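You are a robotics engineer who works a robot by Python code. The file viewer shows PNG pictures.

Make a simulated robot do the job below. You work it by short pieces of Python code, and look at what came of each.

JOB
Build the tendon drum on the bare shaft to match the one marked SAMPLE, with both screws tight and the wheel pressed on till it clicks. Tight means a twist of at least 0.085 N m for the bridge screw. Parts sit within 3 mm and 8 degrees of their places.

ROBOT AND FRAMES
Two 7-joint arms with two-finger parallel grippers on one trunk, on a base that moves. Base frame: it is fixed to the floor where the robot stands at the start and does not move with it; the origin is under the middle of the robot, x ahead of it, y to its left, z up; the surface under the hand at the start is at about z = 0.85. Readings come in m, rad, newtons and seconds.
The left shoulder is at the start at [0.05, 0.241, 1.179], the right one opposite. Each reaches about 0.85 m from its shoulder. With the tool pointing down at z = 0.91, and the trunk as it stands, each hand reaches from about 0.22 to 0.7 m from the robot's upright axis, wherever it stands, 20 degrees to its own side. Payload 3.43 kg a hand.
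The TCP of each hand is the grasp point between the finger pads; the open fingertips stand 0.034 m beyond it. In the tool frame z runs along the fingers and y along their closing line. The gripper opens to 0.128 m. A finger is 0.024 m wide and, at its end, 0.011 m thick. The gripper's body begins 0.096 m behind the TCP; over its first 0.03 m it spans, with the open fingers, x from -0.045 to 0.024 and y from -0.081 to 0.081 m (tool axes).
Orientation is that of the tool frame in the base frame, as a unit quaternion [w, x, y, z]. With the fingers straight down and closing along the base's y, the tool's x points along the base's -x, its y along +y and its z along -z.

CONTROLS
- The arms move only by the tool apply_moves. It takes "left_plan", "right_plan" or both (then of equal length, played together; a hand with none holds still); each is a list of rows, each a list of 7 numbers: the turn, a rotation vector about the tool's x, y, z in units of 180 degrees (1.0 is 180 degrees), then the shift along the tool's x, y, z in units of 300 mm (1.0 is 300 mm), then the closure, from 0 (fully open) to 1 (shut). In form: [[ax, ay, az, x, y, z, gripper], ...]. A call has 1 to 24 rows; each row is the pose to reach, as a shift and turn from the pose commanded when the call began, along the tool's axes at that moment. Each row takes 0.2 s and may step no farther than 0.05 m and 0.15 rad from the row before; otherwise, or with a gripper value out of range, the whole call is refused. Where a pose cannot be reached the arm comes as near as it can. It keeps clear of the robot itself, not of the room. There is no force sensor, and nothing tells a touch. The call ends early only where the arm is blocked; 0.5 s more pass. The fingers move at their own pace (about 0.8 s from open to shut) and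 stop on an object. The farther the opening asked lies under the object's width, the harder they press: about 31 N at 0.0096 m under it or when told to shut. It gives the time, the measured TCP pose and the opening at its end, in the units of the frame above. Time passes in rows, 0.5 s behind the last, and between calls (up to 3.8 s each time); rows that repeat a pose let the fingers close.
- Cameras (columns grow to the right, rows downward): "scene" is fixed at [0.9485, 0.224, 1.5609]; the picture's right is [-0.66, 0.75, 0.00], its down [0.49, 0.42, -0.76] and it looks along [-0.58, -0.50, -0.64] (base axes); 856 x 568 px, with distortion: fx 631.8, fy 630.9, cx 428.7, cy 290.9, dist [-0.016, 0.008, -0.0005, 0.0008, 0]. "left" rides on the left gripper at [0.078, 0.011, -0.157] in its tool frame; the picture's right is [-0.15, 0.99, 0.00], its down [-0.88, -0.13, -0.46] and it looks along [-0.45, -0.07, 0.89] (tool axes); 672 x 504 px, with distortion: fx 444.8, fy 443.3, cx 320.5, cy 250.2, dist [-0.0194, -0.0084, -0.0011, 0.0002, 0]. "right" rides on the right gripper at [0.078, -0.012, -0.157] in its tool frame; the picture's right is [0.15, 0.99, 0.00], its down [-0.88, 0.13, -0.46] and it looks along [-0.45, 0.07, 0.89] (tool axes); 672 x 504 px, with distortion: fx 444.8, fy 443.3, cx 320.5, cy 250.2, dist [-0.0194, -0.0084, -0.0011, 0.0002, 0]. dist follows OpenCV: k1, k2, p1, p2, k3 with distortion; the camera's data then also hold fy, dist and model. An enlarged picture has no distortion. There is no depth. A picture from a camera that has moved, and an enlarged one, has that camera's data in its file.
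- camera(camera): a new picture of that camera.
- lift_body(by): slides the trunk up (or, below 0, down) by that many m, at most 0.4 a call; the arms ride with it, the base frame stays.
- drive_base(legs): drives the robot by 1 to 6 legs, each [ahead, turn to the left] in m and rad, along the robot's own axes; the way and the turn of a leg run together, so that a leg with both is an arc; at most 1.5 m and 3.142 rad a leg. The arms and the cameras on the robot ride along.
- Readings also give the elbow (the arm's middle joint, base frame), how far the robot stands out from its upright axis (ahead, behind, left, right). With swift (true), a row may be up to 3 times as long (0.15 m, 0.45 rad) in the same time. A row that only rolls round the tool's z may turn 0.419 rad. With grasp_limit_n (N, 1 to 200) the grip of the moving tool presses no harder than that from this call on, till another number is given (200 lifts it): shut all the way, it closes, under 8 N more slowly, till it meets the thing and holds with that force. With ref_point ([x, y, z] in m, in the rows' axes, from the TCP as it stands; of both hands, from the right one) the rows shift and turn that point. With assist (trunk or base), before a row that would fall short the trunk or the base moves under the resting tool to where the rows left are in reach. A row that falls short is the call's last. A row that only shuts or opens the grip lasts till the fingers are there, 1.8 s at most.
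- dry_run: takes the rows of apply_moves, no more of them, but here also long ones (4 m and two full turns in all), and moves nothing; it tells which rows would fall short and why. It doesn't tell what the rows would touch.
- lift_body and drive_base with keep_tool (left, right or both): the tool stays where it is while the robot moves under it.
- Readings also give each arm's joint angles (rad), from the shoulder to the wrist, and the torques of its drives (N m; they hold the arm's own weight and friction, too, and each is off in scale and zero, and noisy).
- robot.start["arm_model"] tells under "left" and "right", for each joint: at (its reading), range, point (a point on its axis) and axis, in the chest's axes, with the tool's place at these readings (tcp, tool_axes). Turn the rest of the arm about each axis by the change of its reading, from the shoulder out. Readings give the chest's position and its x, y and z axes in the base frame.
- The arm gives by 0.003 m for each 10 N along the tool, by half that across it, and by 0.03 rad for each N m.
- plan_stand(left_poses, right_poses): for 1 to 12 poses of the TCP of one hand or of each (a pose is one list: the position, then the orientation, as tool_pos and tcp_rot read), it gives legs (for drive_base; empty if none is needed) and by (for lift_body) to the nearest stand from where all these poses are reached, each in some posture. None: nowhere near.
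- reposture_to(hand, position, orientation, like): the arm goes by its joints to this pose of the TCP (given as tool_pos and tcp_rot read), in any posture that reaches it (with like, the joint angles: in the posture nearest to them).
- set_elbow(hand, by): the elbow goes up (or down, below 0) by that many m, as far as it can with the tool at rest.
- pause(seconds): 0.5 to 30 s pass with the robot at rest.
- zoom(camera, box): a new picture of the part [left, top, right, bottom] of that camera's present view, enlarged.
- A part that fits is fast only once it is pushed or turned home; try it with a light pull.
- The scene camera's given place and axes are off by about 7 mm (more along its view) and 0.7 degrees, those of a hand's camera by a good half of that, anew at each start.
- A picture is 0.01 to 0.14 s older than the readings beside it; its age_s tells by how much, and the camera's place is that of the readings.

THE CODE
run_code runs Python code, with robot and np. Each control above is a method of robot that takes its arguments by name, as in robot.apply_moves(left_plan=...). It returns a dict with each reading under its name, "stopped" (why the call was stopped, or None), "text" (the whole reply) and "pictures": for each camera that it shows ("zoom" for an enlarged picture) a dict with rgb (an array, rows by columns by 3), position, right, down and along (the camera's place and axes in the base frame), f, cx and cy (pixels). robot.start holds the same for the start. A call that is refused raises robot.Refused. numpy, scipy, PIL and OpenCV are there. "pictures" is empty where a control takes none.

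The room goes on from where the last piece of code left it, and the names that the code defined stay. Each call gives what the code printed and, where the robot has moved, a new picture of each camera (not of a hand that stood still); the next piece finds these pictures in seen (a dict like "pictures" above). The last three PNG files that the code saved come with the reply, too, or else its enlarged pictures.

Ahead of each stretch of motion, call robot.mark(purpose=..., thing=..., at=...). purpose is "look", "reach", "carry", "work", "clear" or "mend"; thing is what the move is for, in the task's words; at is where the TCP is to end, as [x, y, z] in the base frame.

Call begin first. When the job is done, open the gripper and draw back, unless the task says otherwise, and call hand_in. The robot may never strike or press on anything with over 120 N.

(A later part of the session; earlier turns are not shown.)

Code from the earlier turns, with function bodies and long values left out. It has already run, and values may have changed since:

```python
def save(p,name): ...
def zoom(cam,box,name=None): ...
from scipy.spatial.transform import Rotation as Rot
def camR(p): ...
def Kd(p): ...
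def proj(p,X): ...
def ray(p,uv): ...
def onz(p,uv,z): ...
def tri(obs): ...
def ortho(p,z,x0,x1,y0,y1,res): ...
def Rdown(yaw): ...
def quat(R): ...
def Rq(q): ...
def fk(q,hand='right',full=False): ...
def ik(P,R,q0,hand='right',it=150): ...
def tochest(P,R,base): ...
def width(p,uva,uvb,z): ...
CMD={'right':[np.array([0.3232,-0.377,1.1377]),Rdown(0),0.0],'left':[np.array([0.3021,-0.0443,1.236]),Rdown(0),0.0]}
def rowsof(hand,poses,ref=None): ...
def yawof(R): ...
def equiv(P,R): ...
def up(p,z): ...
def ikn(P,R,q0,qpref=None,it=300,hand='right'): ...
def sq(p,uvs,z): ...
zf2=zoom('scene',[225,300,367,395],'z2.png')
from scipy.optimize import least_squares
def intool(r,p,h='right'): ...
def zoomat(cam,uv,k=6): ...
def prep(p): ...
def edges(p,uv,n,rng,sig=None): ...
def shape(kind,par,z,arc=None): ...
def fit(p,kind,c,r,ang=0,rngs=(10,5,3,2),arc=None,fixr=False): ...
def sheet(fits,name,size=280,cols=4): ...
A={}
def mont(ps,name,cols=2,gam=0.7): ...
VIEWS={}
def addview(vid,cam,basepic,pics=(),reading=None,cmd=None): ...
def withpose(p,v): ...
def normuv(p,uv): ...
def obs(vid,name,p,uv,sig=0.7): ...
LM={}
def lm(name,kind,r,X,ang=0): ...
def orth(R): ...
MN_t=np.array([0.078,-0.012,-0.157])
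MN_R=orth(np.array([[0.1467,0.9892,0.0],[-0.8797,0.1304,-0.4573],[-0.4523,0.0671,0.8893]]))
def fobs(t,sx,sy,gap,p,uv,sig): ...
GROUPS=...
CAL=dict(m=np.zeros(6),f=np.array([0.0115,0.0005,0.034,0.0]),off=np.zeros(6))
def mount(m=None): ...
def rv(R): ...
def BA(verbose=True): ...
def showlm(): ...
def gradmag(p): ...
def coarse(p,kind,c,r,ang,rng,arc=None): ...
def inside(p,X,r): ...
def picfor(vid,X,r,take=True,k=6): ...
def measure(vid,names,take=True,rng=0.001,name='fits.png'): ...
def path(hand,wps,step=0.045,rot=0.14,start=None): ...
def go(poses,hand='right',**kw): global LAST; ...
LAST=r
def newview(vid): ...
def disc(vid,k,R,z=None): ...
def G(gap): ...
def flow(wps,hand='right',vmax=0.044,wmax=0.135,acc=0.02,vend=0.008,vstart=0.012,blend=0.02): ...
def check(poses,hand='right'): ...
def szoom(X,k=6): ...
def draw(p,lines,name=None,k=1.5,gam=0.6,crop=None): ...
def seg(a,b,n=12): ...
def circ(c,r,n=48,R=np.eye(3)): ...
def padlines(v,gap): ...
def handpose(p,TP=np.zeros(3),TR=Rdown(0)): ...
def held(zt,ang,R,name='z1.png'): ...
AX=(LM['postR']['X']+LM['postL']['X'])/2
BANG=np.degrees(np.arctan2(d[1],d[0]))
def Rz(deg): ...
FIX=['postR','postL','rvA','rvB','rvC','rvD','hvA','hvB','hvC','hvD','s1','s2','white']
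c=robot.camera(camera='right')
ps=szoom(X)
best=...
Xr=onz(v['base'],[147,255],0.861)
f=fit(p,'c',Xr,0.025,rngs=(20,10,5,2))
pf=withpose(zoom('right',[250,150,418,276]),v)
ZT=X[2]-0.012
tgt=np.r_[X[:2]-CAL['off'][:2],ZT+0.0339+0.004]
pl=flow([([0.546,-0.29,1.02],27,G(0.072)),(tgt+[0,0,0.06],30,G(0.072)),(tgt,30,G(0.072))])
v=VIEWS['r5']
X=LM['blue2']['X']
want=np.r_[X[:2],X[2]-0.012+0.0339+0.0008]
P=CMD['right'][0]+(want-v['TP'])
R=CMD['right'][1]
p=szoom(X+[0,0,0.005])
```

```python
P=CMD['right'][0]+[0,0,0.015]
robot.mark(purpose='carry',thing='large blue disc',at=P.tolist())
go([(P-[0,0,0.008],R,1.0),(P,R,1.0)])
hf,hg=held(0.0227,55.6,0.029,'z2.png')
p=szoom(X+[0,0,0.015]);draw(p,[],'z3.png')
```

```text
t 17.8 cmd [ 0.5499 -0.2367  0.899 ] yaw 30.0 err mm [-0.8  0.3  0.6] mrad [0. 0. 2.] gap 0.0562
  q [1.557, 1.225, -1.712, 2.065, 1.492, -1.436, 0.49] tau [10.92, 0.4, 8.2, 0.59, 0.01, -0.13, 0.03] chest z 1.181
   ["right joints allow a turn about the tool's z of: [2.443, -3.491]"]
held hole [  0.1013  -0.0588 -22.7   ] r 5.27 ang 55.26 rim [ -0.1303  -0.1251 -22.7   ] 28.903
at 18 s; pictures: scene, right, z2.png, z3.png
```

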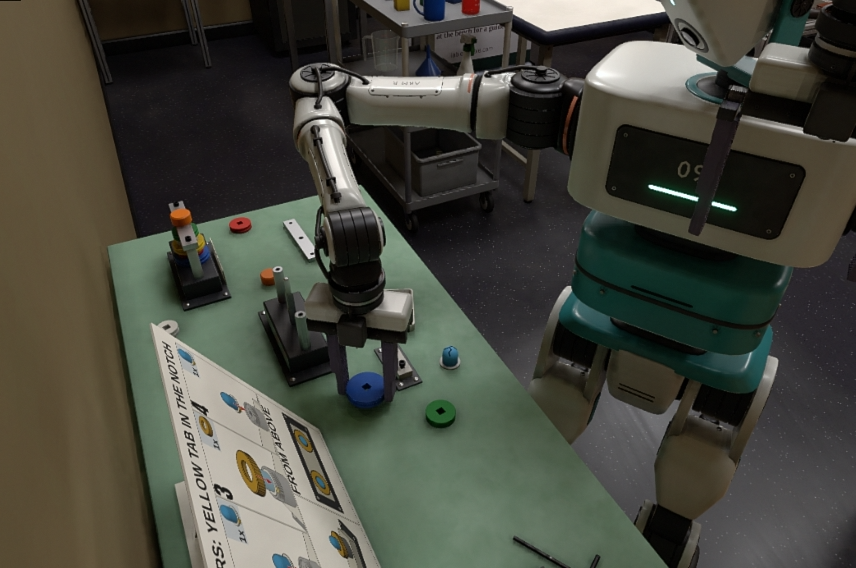

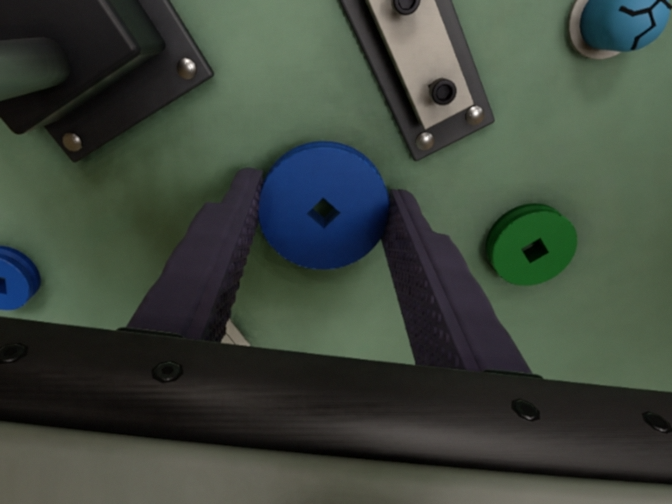

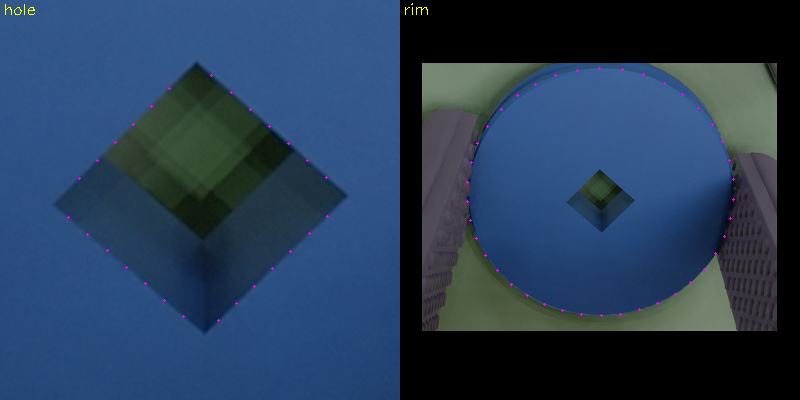

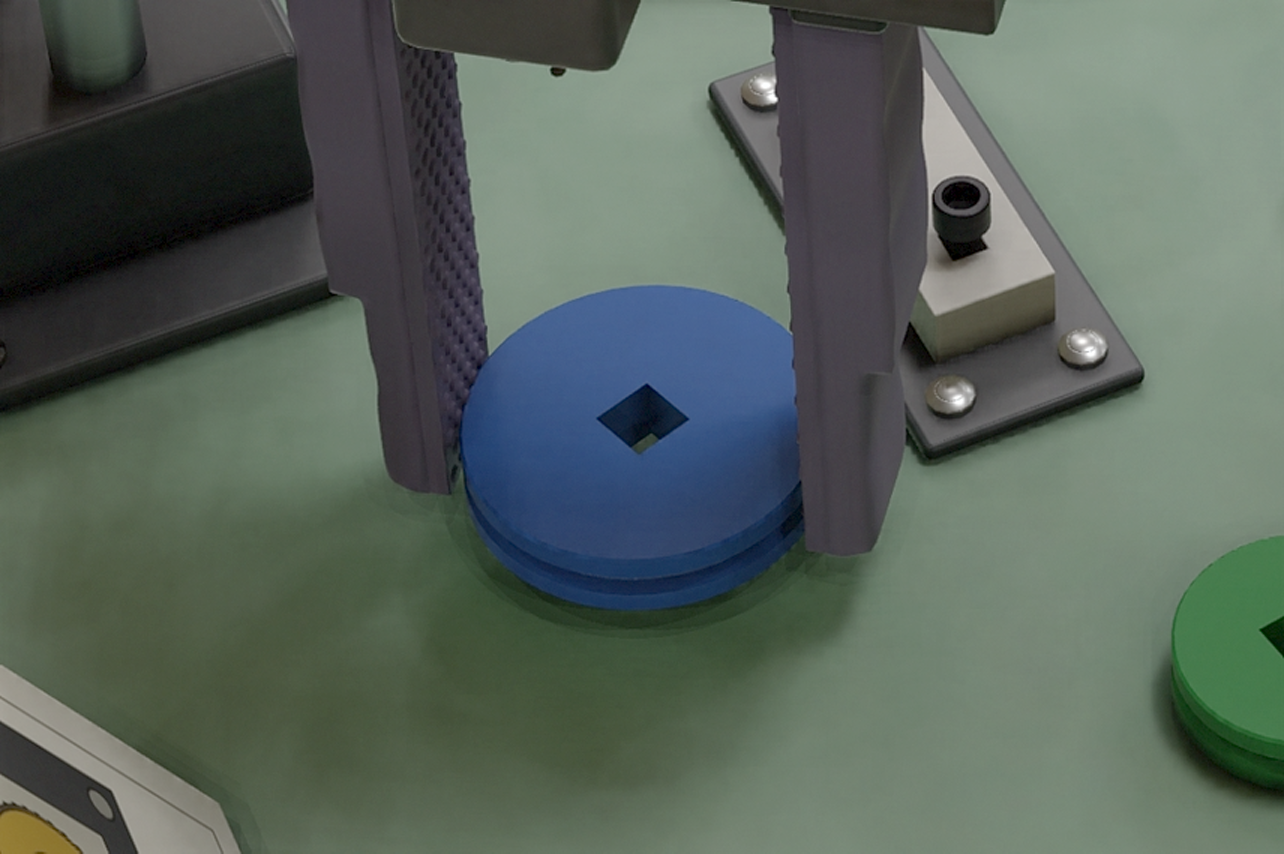

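```python
LM['blue2']['on']=False
def axis():
    global AX,BANG
    AX=(LM['postR']['X']+LM['postL']['X'])/2;d=LM['postL']['X']-LM['postR']['X'];BANG=np.degrees(np.arctan2(d[1],d[0]))
axis()
yaw=BANG-np.degrees(hf['ang'])
tgt=np.r_[AX[:2],LM['tip']['X'][2]+0.005+0.012]-Rz(yaw)@hf['c']-CAL['off'][:3];print(yaw,tgt)
pl=flow([([0.549,-0.25,1.026],22,1),(np.r_[tgt[:2],1.03],yaw,1),(tgt,yaw,1)],vmax=0.032,acc=0.012,blend=0.025)
print(len(pl),check(pl));print(np.array([p[0] for p in pl]))
robot.mark(purpose='carry',thing='large blue disc',at=tgt.tolist())
go(pl)
v=newview('r6')
hf,hg=held(0.0227,55.6,0.029,'z2.png')
measure('r6',FIX+['green'],rng=0.003,name='z1.png');
```

```text
12.089807950279535 [ 0.5377 -0.4052  1.0171]
12 every row is in reach
[[ 0.5498 -0.2379  0.9109]
 [ 0.5496 -0.2403  0.9337]
 [ 0.5494 -0.2434  0.9635]
 [ 0.5492 -0.2467  0.9942]
 [ 0.5486 -0.2551  1.0193]
 [ 0.5468 -0.2799  1.0268]
 [ 0.5447 -0.3097  1.0275]
 [ 0.5424 -0.3406  1.0283]
 [ 0.5402 -0.3714  1.0291]
 [ 0.5386 -0.3934  1.0278]
 [ 0.5377 -0.4049  1.0247]
 [ 0.5377 -0.4052  1.0171]]
t 20.6 cmd [ 0.5377 -0.4052  1.0171] yaw 12.1 err mm [ 0.6  0.9 -0.4] mrad [-0.  2.  3.] gap 0.0562
  q [1.827, 1.59, -1.583, 1.892, 1.648, -1.805, 0.265] tau [6.67, -1.65, 8.1, -0.29, -0.08, 0.06, -0.02] chest z 1.1784
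   ["right joints allow a turn about the tool's z of: [2.618, -3.142]"]
held hole [  0.12   -0.058 -22.7  ] r 5.262 ang 55.27 rim [ -0.1463  -0.084  -22.7   ] 28.888
at 21 s; pictures: scene, right, z2.png, z1.png
```

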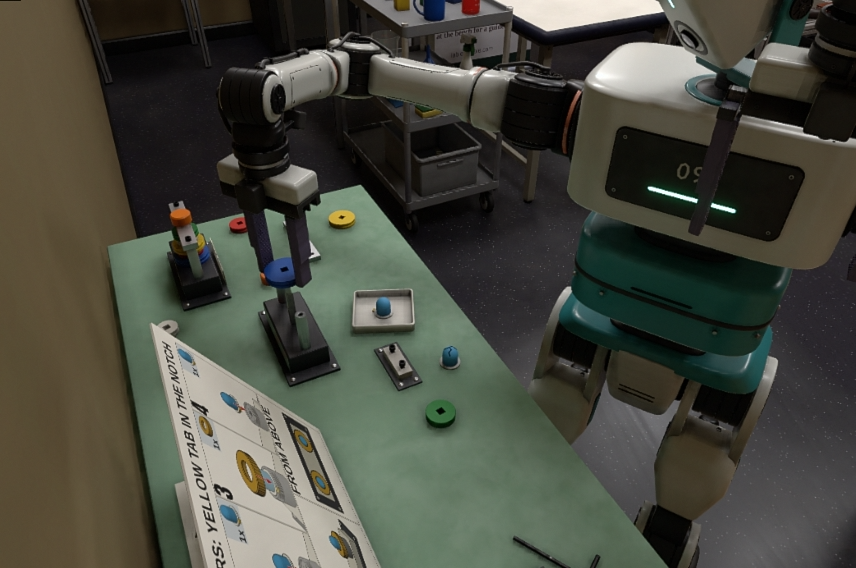

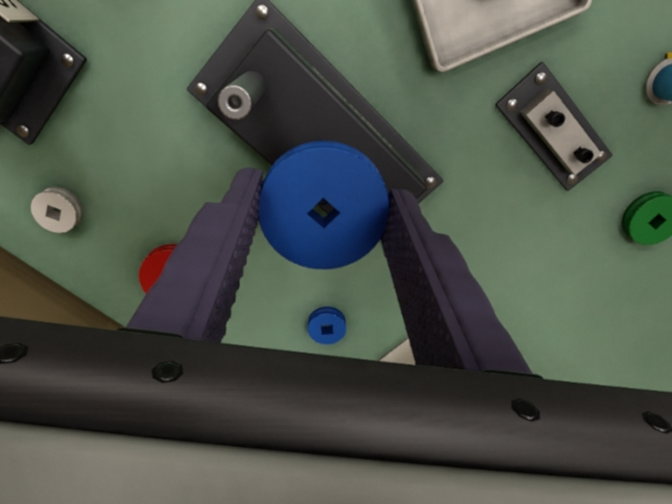

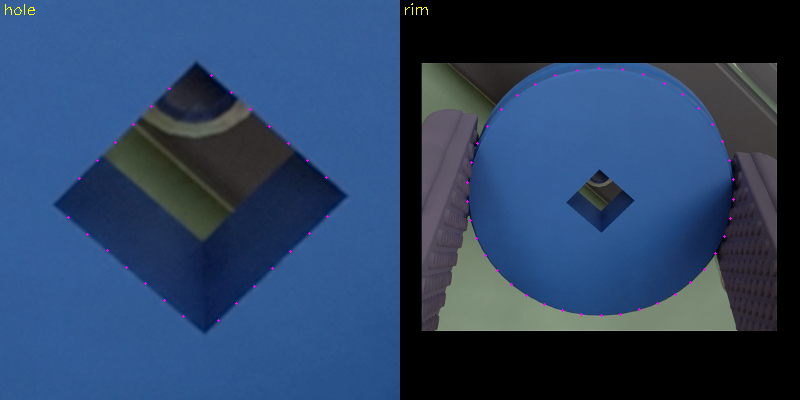

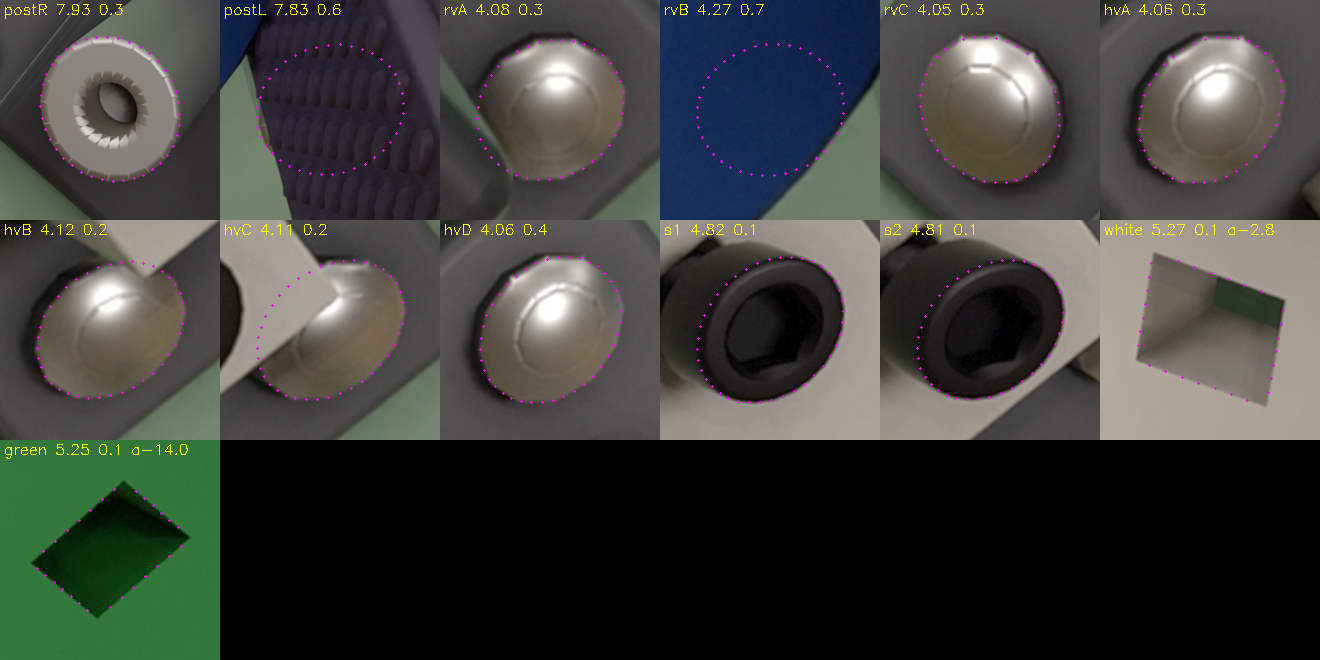

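```python
for k in ('postL','rvB','hvC'): VIEWS['r6']['obs'].pop(k)
def findsq(p,X,rng=0.003,angs=range(0,90,10)):
    best=None
    for a in angs:
        f=fit(p,'s',coarse(p,'s',X,0.00528,np.radians(a),rng),0.00528,np.radians(a),rngs=(6,4,2))
        if abs(f['r']-0.00528)<0.0002 and (best is None or f['med']<best['med']): best=f
    return best
v=VIEWS['r6'];X=onz(VIEWS['r1']['base'],[238.5,268],0.8612);f=findsq(A['sblue'],X);lm('sblue','s',0.00528,f['c'],np.degrees(f['ang']));GROUPS[3].append('sblue')
obs('r1','sblue',A['sblue'],f['uv']);measure('r6',['sblue'],rng=0.002,name='fits.png')
f=findsq(picfor('r4',Xr,0.006,False),Xr);lm('bred','s',0.00528,f['c'],np.degrees(f['ang']));GROUPS[3].append('bred');obs('r4','bred',f['p'],f['uv'])
BA();axis()
def heldworld(vid,hf):
    v=VIEWS[vid];Rw=v['TR']@Rdown(0).T
    return v['TP']+Rw@hf['c'],np.degrees(yawof(v['TR'])+hf['ang'])
hf,hg=held(0.0227,55.3,0.029,None)
H,ha=heldworld('r6',hf);print('hole',H,ha,'axis',AX,BANG,'off mm',(H-AX)*1000)
ps=szoom(H-[0,0,0.03]);fs=fit(ps,'s',coarse(ps,'s',H,0.00528,np.radians(ha),0.002),0.00528,np.radians(ha),rngs=(4,2))
print('scene',fs['c'],np.degrees(fs['ang']))
ph=dict(hf['p']);withpose(ph,v);print('tri',tri([(ps,fs['uv']),(ph,hf['uv'])]))
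print('tilt',rv(v['TR']@CMD['right'][1].T),'TCP-cmd',(v['TP']-CMD['right'][0])*1000)
# heights on the shaft
def zonline(p,uv,xy):
    d=ray(p,uv)[0];t=((np.array(xy)-p['position'][:2])@d[:2])/(d[:2]@d[:2]);return p['position']+t*d
for h in (0.0048,):
    cs=[AX+Rz(BANG+45+90*i)@[h*2**.5,0,0] for i in range(4)]
    draw(A['shaft'],[seg(np.r_[c[:2],0.888],np.r_[c[:2],0.948],21) for c in cs]+[circ(LM['tip']['X']-[0,0,0.0018],0.004)],'z1.png',k=3,crop=(200,80,520,380))
pl_=LM['postL']['X']
draw(zf2,[circ(np.r_[pl_[:2],z],0.008,24) for z in (0.888,)],'z2.png',k=3,crop=(350,100,600,350))
```

```text
cost 22.9 n 267
mount [-2.8979 -1.0858 -0.3672  9.2309 -2.958   0.2302] sd [0.65 0.23 1.76 1.23 0.98 0.78]
fing [11.6525  0.7155 33.879   0.5338] off [ 0.6329  0.7141 -0.4515 -0.6303  1.6317  1.0555]
scene [-4.5 -3.5 -8.8 -0.3  5.7  0.7] 20 {'tip': array([-0.32, -0.1 ]), 'rvA': array([0.28, 0.1 ]), 'rvB': array([ 0.27, -0.04]), 'rvC': array([ 0.5 , -0.25]), 's1': array([-0.01,  0.37])}
r0 [ 0.4  0.4  0.3 -0.9  1.7  0.8] 12 {}
r1 [-1.8  0.   1.  -1.  -0.8 -1.4] 15 {}
r2 [-0.4 -0.6  0.  -0.4 -3.   0.1] 2 {}
r3 [-0.4 -0.5  0.1 -0.1 -1.7  0.6] 2 {}
r4 [ 0.4 -0.9  0.5  1.7 -0.3 -0.1] 12 {}
r5 [ 0.6 -1.2 -0.1 -0.6 -0.9 -0.9] 7 {}
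r6 [-0.7  0.1  0.6 -0.  -1.  -0.6] 11 {}
held hole [  0.1177  -0.0593 -22.7   ] r 5.263 ang 55.29 rim [ -0.1524  -0.0849 -22.7   ] 28.894
hole [ 0.5387 -0.4043  0.9934] 67.61241126364044 axis [ 0.5384 -0.4047  0.9532] 67.3607563873331 off mm [ 0.339   0.3278 40.2345]
scene [ 0.5385 -0.4051  0.9934] 67.61780469895683
tri (array([ 0.5387, -0.4045,  0.9939]), [0.0001616892026233061, 0.00016168920262324697])
tilt [0.0004 0.0034 0.0041] TCP-cmd [ 0.9525  0.9252 -0.9663]
at 21 s; pictures: fits.png, z1.png, z2.png
```

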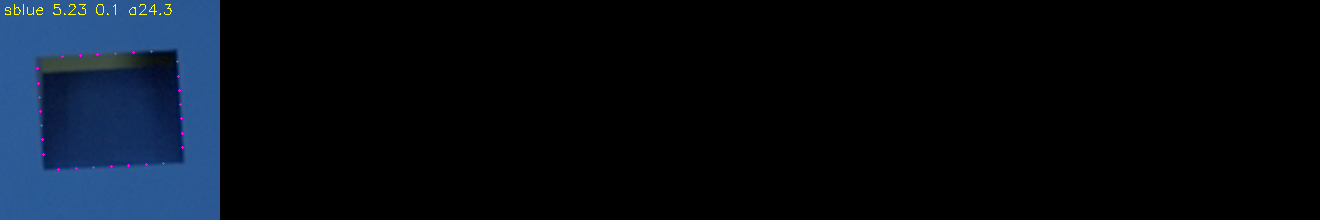

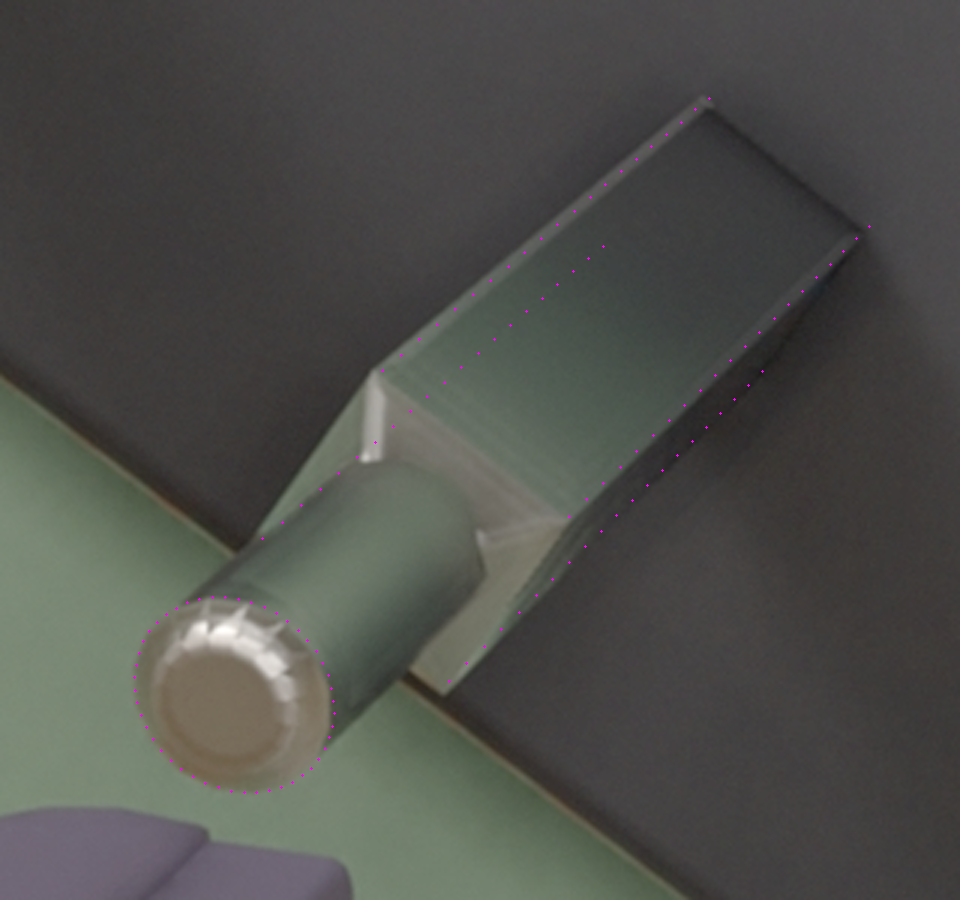

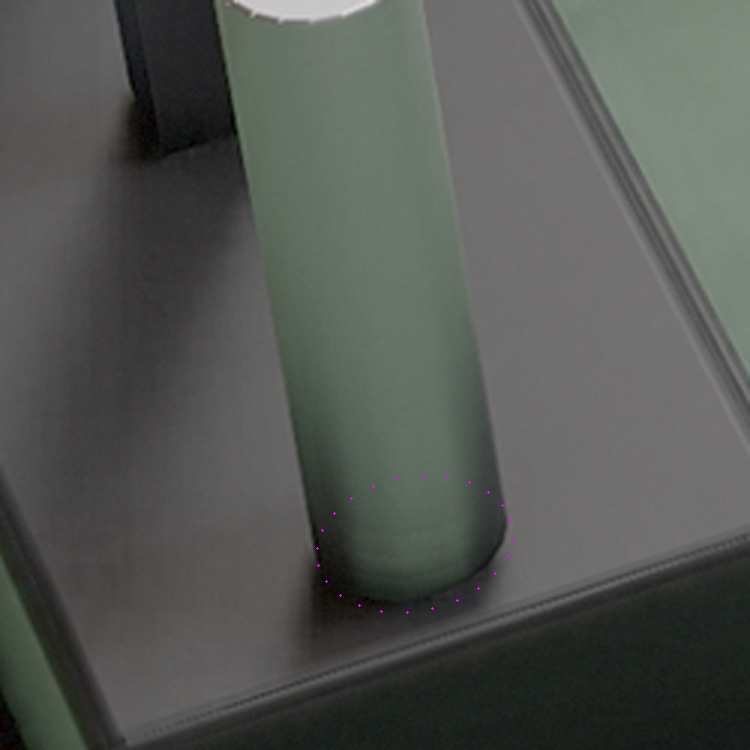

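```python
ZB=0.8892
P=CMD['right'][0]+[-0.0003,-0.00025,-0.0275];yaw2=yaw-0.25
robot.mark(purpose='carry',thing='large blue disc',at=P.tolist())
go(flow([(P,yaw2,1)],vmax=0.012,vstart=0.008,vend=0.006))
def hidden(v,X,r,gap,Rh=0.0,zt=0.0227):
    """is the landmark behind a finger, the held disc or the gripper body"""
    mt,mR=mount();TR=v['R'].T@mR;TP=v['pos']-TR@mt
    for Y in circ(X,r*1.1,8):
        y=TR.T@(Y-TP);q=mt+(y-mt)*np.linspace(0.2,1,120)[:,None]
        th=np.where(q[:,2]>0,0.013,0.02)
        if ((abs(q[:,0])<0.013)&(abs(q[:,1])>gap/2-0.001)&(abs(q[:,1])<gap/2+th)&(q[:,2]<0.035)).any(): return True
        if Rh and ((np.hypot(q[:,0],q[:,1])<Rh)&(q[:,2]>zt-0.002)&(q[:,2]<zt+0.013)).any(): return True
        if ((q[:,0]<0.025)&(q[:,2]<-0.095)).any(): return True
    return False
def locate(vid):
    """pose of one view from its landmarks, the map held fixed"""
    v=VIEWS[vid];mt,mR=mount();TR0=orth(v['R0']).T@MN_R;TP0=v['pos0']-TR0@MN_t;r=v['reading']
    ks=list(v['obs']);X=np.array([LM[k]['X'] for k in ks]).reshape(-1,3);n=np.array([v['obs'][k][0] for k in ks]).reshape(-1,2);sg=np.array([v['obs'][k][1] for k in ks])
    def f(d,raw=False):
        TR=Rot.from_rotvec(d[3:]).as_matrix()@TR0;TP=TP0+d[:3];Y=(X-TP-TR@mt)@(mR@TR.T).T;e=(Y[:,:2]/Y[:,2:]-n)
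        if raw: return TP,TR,e*Y[:,2:]*1000
        return np.r_[(e/sg[:,None]).ravel(),d[:3]/0.001,d[3:]/0.002,(TP-r['right_tool_pos'])/0.001,rv(TR@Rq(r['right_tcp_rot']).T)/0.002,(TP-v['cmd'][0]-CAL['off'][:3])/0.0015]
    s=least_squares(f,np.zeros(6),x_scale=1e-3,loss='soft_l1',f_scale=1.5);TP,TR,e=f(s.x,True)
    v['d']=s.x;v['TP']=TP;v['TR']=TR;v['pos']=TP+TR@mt;v['R']=mR@TR.T
    for p in v['pics']+[v['base']]: withpose(p,v)
    bad={k:np.round(q,2) for k,q in zip(ks,e) if abs(q).max()>0.25}
    print(vid,'n',len(ks),'TCP',TP,'-cmd mm',np.round((TP-v['cmd'][0])*1000,2),'tilt mrad',np.round(rv(TR@v['cmd'][1].T)*1000,1),'bad',bad)
    return bad
def look(vid,Rh=0.0,skip=(),only=None,name='fits.png',rng=0.003):
    v=newview(vid);gap=LAST['right_finger_gap']
    names=[k for k,L in LM.items() if L['on'] and k not in skip and k!='tip' and (only is None or k in only) and inside(v['base'],L['X'],L['r'])>2 and not hidden(v,L['X'],L['r'],gap,Rh)]
    measure(vid,names,rng=rng,name=name)
    for k in list(v['obs']):
        f=v['fit'][k]
        if abs(f['r']-LM[k]['r'])>0.0003 or f['med']>0.8: v['obs'].pop(k)
    bad=locate(vid)
    for k,q in bad.items():
        if abs(q).max()>0.4: v['obs'].pop(k)
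    if any(abs(q).max()>0.4 for q in bad.values()): locate(vid)
    return v
v=look('r7',0.029,skip=['hvC'])
hf,hg=held(0.0227,55.3,0.029,None)
H,ha=heldworld('r7',hf);print('hole',H,ha,'off mm',(H-AX)*1000)
p=picfor('r7',H,0.012);draw(p,[circ(LM['tip']['X'],0.0022),circ(np.r_[AX[:2],H[2]],0.004)],'z1.png')
```

```text
t 21.8 cmd [ 0.5374 -0.4055  0.9896] yaw 11.8 err mm [ 0.1 -0.2  0.2] mrad [-0.  4. -2.] gap 0.0562
  q [1.773, 1.609, -1.618, 1.909, 1.618, -1.723, 0.269] tau [6.3, -1.57, 8.36, -0.05, -0.06, 0.05, -0.04] chest z 1.1784
   ["right joints allow a turn about the tool's z of: [2.618, -3.142]"]
r7 n 10 TCP [ 0.5382 -0.4048  0.9885] -cmd mm [ 0.79  0.68 -1.08] tilt mrad [-0.4  4.7 -0.6] bad {}
held hole [  0.1138  -0.0542 -22.7   ] r 5.261 ang 55.37 rim [ -0.1478  -0.0792 -22.7   ] 28.899
hole [ 0.5382 -0.4049  0.9658] 67.17992046701319 off mm [-0.156  -0.1849 12.6233]
at 22 s; pictures: scene, right, fits.png, z1.png
```

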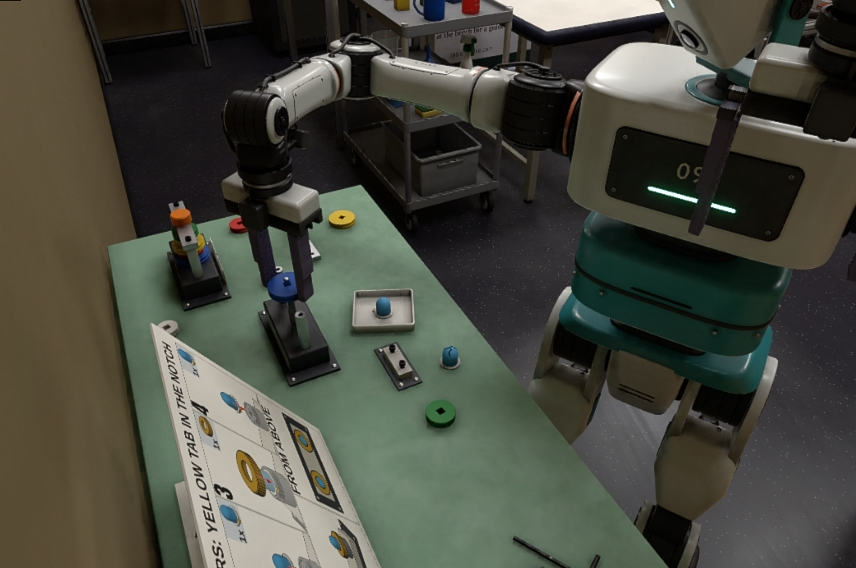

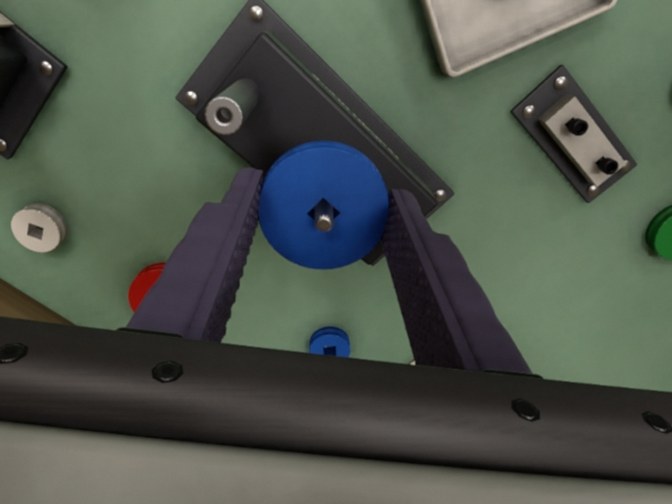

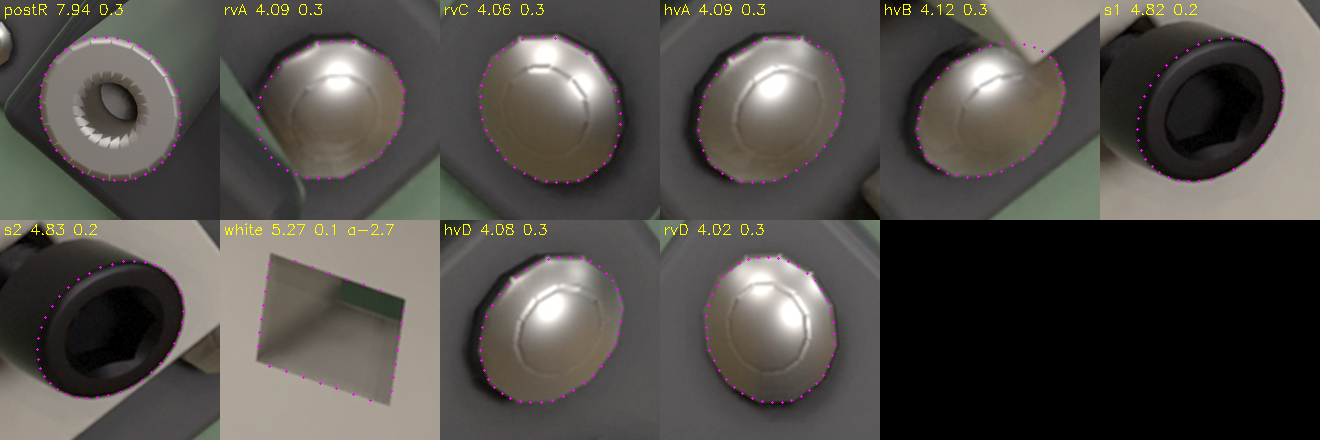

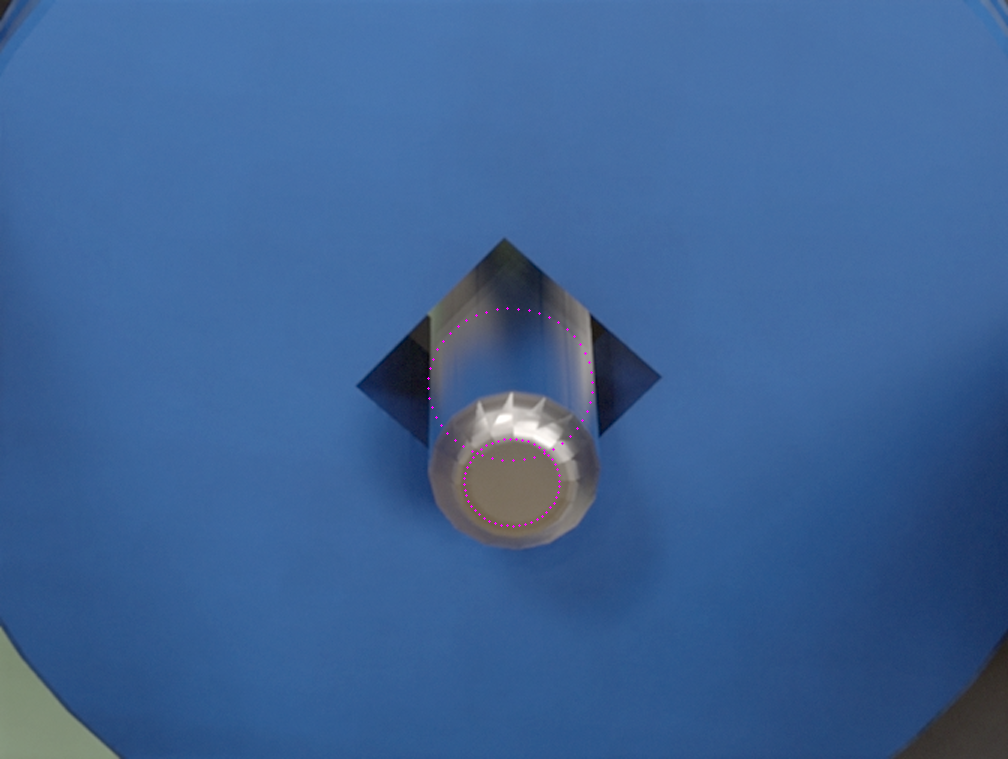

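```python
P=CMD['right'][0]+[0.00015,0.00015,-0.016]
robot.mark(purpose='carry',thing='large blue disc',at=P.tolist())
go(flow([(P,yaw2+0.15,1)],vmax=0.006,vstart=0.005,vend=0.005))
v=look('r8',0.029,skip=['hvC','hvB'])
hf,hg=held(0.0227,55.3,0.029,'z1.png')
H,ha=heldworld('r8',hf);print('hole',H,ha,'off mm',(H-AX)*1000)
```

```text
t 22.8 cmd [ 0.5376 -0.4053  0.9736] yaw 12.0 err mm [ 1.8 -0.3  1. ] mrad [-0.  4. -5.] gap 0.0562
  q [1.742, 1.613, -1.637, 1.913, 1.602, -1.676, 0.269] tau [6.49, -1.22, 8.34, -0.35, -0.04, 0.19, -0.04] chest z 1.1784
   ["right joints allow a turn about the tool's z of: [2.618, -3.142]"]
r8 n 9 TCP [ 0.5389 -0.4044  0.9728] -cmd mm [ 1.34  0.94 -0.82] tilt mrad [-1.1  5.6 -3.4] bad {'rvB': array([-2.84, -0.8 ])}
r8 n 8 TCP [ 0.5389 -0.4044  0.9728] -cmd mm [ 1.33  0.94 -0.81] tilt mrad [-1.   5.4 -3.4] bad {}
held hole [  0.0861  -0.0587 -22.7   ] r 5.265 ang 55.37 rim [ -0.1416  -0.075  -22.7   ] 28.896
hole [ 0.5389 -0.4045  0.9501] 67.16259835237076 off mm [ 0.4896  0.2009 -3.1085]
at 23 s; pictures: scene, right, fits.png, z1.png
```

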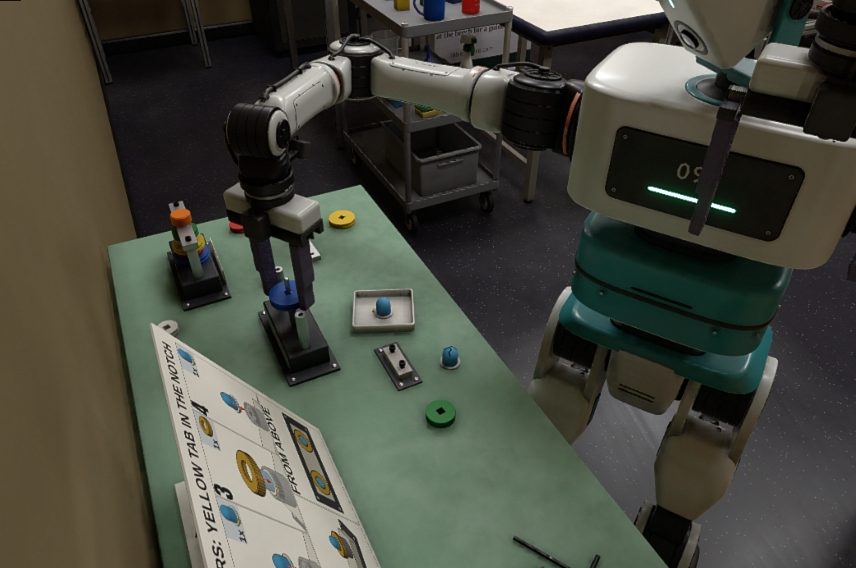

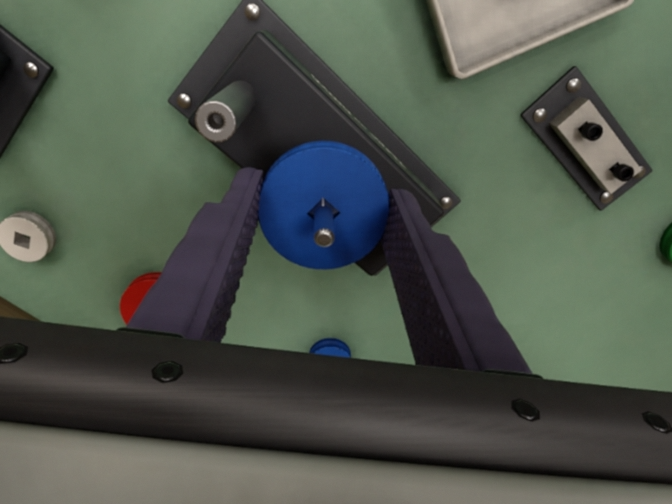

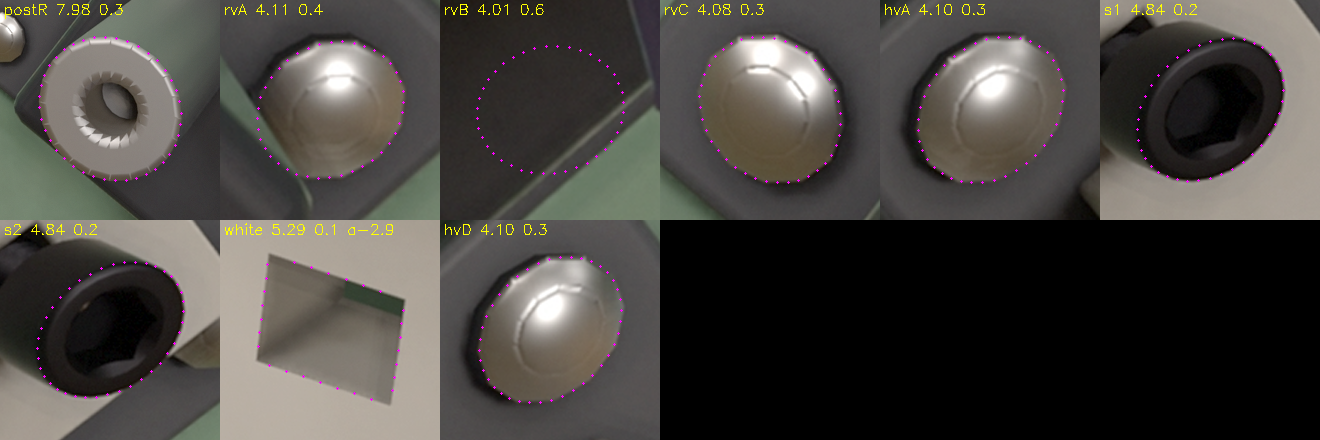

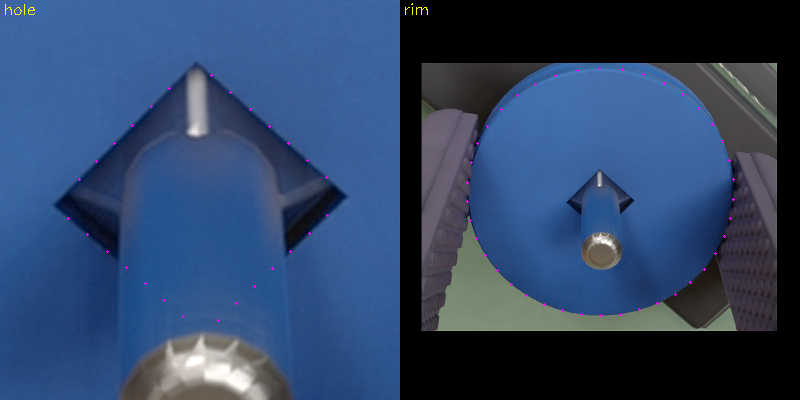

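```python
P=CMD['right'][0]+[-0.0005,-0.0002,-(H[2]-ZB-0.012)]
robot.mark(purpose='carry',thing='large blue disc',at=P.tolist())
go(flow([(P,yaw2+0.3,1)],vmax=0.014,vstart=0.008,vend=0.004,acc=0.006))
v=look('r9',0.029,skip=['hvC','hvB','rvB'])
hf,hg=held(0.0227,55.3,0.029,'z1.png')
H,ha=heldworld('r9',hf);print('hole',H,ha,'off mm',(H-AX)*1000)
ps=szoom(H);draw(ps,[circ(np.r_[AX[:2],ZB],0.029),circ(np.r_[AX[:2],ZB+0.012],0.029)],'z2.png')
```

```text
t 24.3 cmd [ 0.5371 -0.4055  0.9247] yaw 12.1 err mm [1.4 1.4 0.2] mrad [-4. -0.  3.] gap 0.0562
  q [1.646, 1.621, -1.702, 1.925, 1.545, -1.52, 0.26] tau [6.34, -0.51, 8.3, -0.37, -0.18, -0.05, -0.04] chest z 1.1784
   ["right joints allow a turn about the tool's z of: [2.618, -3.142]"]
r9 n 5 TCP [ 0.5386 -0.4049  0.9244] -cmd mm [ 1.53  0.63 -0.35] tilt mrad [-3.2 -0.6  3.3] bad {}
held hole [  0.441   0.008 -22.7  ] r 5.553 ang 55.12 rim [ -0.1431  -0.0692 -22.7   ] 28.907
hole [ 0.539  -0.4049  0.9017] 67.44766413846564 off mm [  0.6601  -0.2189 -51.5547]
at 24 s; pictures: scene, right, fits.png, z1.png, z2.png
```

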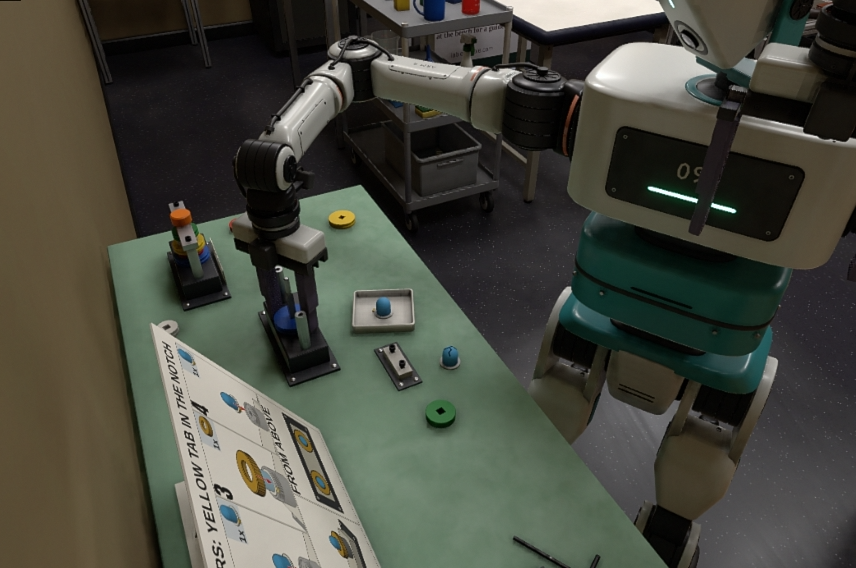

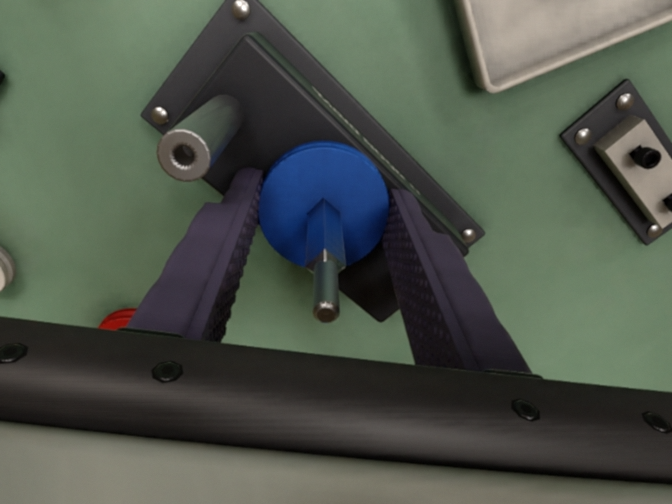

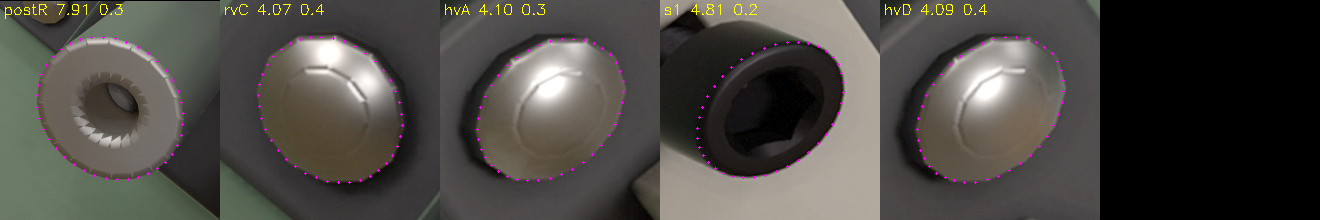

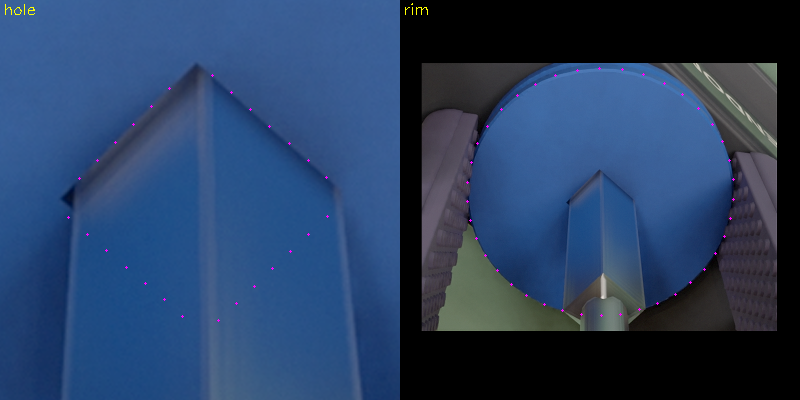

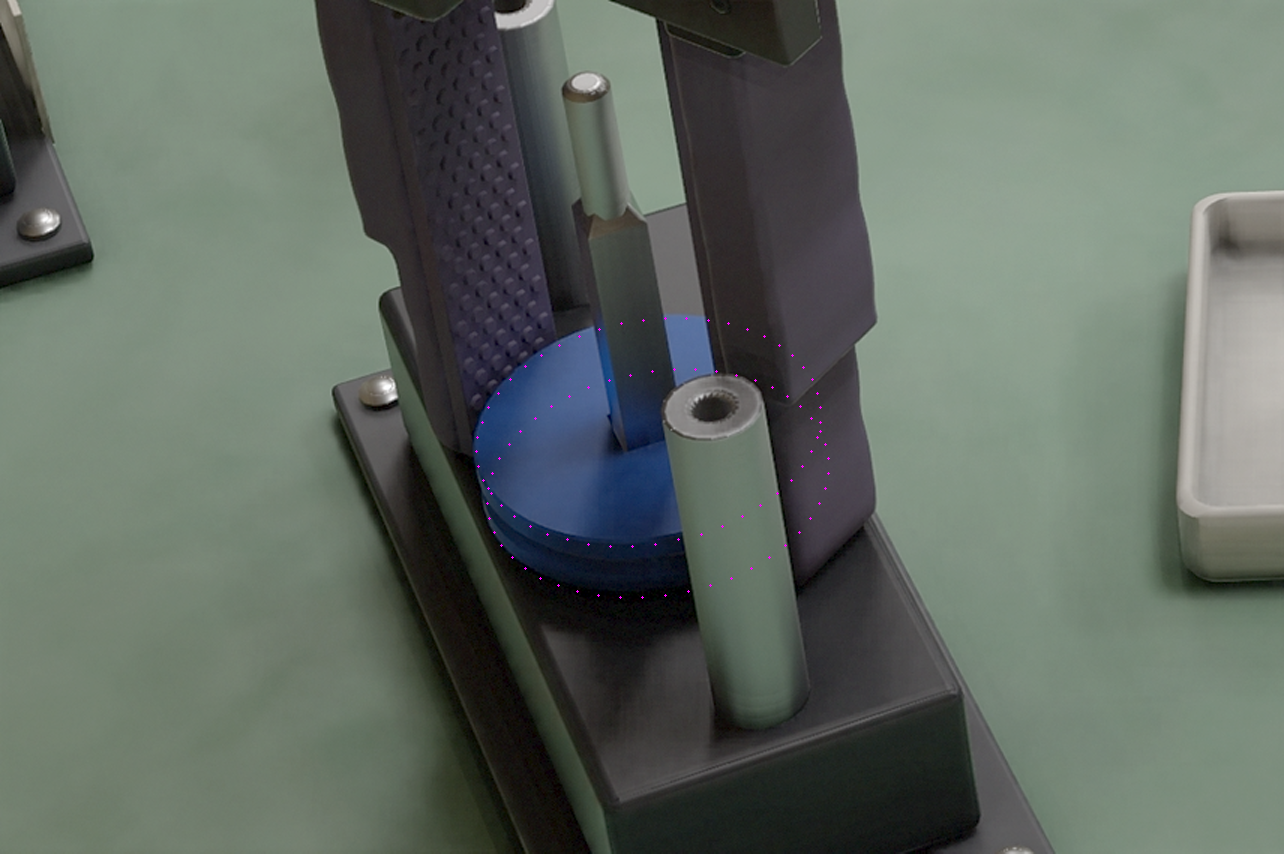

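```python
def release(gap,dz=-0.0005,z=1.025):
    P,R,_=CMD['right'];P=P+[0,0,dz]
    return [(P,R,G(gap)),(P,R,G(gap))],(P,R,G(gap))
def after(state,wps,**kw):
    old=CMD['right'];CMD['right']=list(state)
    try: return flow(wps,**kw)
    finally: CMD['right']=old
X=LM['red']['X'];ypick=24
tgt=np.r_[X[:2]-CAL['off'][:2],X[2]-0.012+0.0339+0.005]
rel,st=release(0.068)
p1=rel+after(st,[(np.r_[st[0][:2],1.035],yaw2+0.3,G(0.068))],vstart=0.015,vend=0.03)
p2=after(p1[-1],[([0.43,-0.68,1.02],ypick,G(0.058)),(tgt+[0,0,0.06],ypick,G(0.058)),(tgt,ypick,G(0.058))],vstart=0.03)
print(len(p1),len(p2),check(p1+p2));print(np.array([p[0] for p in p1+p2]))
```

```text
6 13 every row is in reach
[[ 0.5371 -0.4055  0.9242]
 [ 0.5371 -0.4055  0.9242]
 [ 0.5371 -0.4055  0.9372]
 [ 0.5371 -0.4055  0.9691]
 [ 0.5371 -0.4055  1.0081]
 [ 0.5371 -0.4055  1.035 ]
 [ 0.5273 -0.4307  1.0336]
 [ 0.5124 -0.4688  1.0315]
 [ 0.4979 -0.506   1.0295]
 [ 0.4834 -0.5432  1.0275]
 [ 0.4688 -0.5805  1.0254]
 [ 0.454  -0.6186  1.0234]
 [ 0.4394 -0.6558  1.0213]
 [ 0.4263 -0.6882  1.009 ]
 [ 0.4157 -0.7121  0.9791]
 [ 0.4062 -0.7335  0.9468]
 [ 0.4049 -0.7365  0.9151]
 [ 0.4049 -0.7365  0.8951]
 [ 0.4049 -0.7365  0.8881]]
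at 24 s; pictures: scene
```

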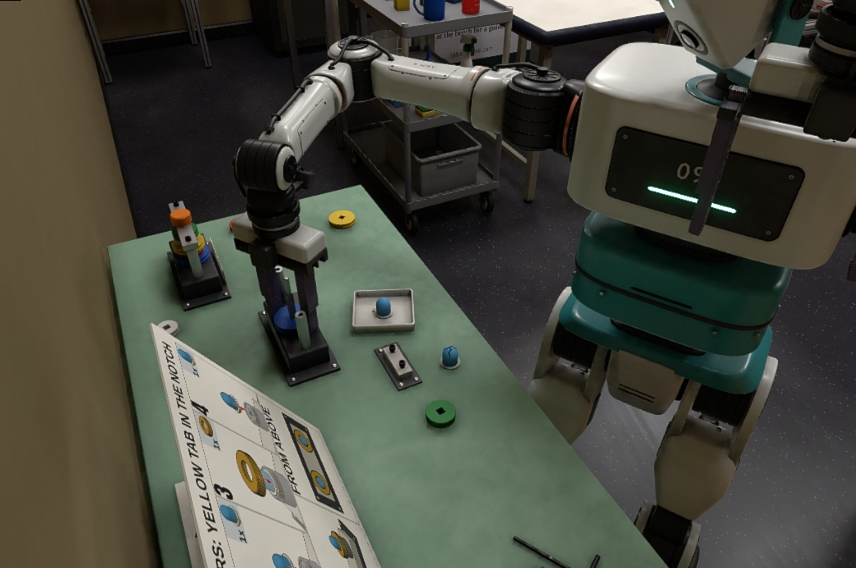

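```python
def release(gap,dz=-0.0005):
    P,R,g=CMD['right'];P=P+[0,0,dz]
    return ([(P,R,g)] if dz else [])+[(P,R,G(gap))],(P,R,G(gap))
rel,st=release(0.068)
p1=rel+after(st,[(np.r_[st[0][:2],1.03],yaw2+0.3,G(0.068))],vstart=0.015,vend=0.02)
robot.mark(purpose='clear',thing='large blue disc',at=p1[-1][0].tolist())
go(p1)
robot.mark(purpose='reach',thing='42 mm red disc',at=tgt.tolist())
go(flow([([0.445,-0.64,1.025],ypick,G(0.058))],vstart=0.02,vend=0.015))
v=look('r10')
Xs=np.array([0.547,-0.68,0.92])
p=withpose(zoomat('right',proj(v['base'],Xs)[0],2.5),v);draw(p,[],'z1.png',k=2)
ps=szoom(np.r_[AX[:2],0.92]);draw(ps,[circ(np.r_[AX[:2],ZB],0.029),circ(np.r_[AX[:2],ZB+0.012],0.029)],'z2.png')
```

```text
t 26.3 cmd [ 0.5371 -0.4055  1.03  ] yaw 12.1 err mm [ 1.   0.5 -0.3] mrad [-2. -0.  3.] gap 0.0684
  q [1.766, 1.583, -1.482, 1.888, 1.656, -1.841, 0.272] tau [7.04, -1.95, 8.34, -0.67, 0.03, -0.11, -0.07] chest z 1.1784
   ["right joints allow a turn about the tool's z of: [2.618, -3.142]"]
t 28.4 cmd [ 0.445 -0.64   1.025] yaw 24.0 err mm [ 0.7 -0.6 -0.8] mrad [5. 3. 2.] gap 0.0592
  q [1.662, 1.887, -1.36, 1.396, 1.492, -1.862, -0.754] tau [0.88, -0.92, 7.73, 0.77, -0.08, -0.03, 0.01] chest z 1.1786
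   ["right joints allow a turn about the tool's z of: [3.665, -2.269]"]
r10 n 8 TCP [ 0.445  -0.6401  1.0244] -cmd mm [ 0.05 -0.14 -0.59] tilt mrad [4.7 0.2 0.1] bad {'hvA': array([ 0.02, -1.42]), 'hvB': array([1.5 , 1.13]), 'hvC': array([-2.68,  1.57]), 'white': array([ 1.74, -0.03]), 'hvD': array([-0.02, -1.39]), 'bred': array([-1.64,  0.53])}
r10 n 2 TCP [ 0.4457 -0.6398  1.0234] -cmd mm [ 0.69  0.22 -1.65] tilt mrad [4.8 4.  2.2] bad {}
at 28 s; pictures: scene, right, fits.png, z1.png, z2.png
```

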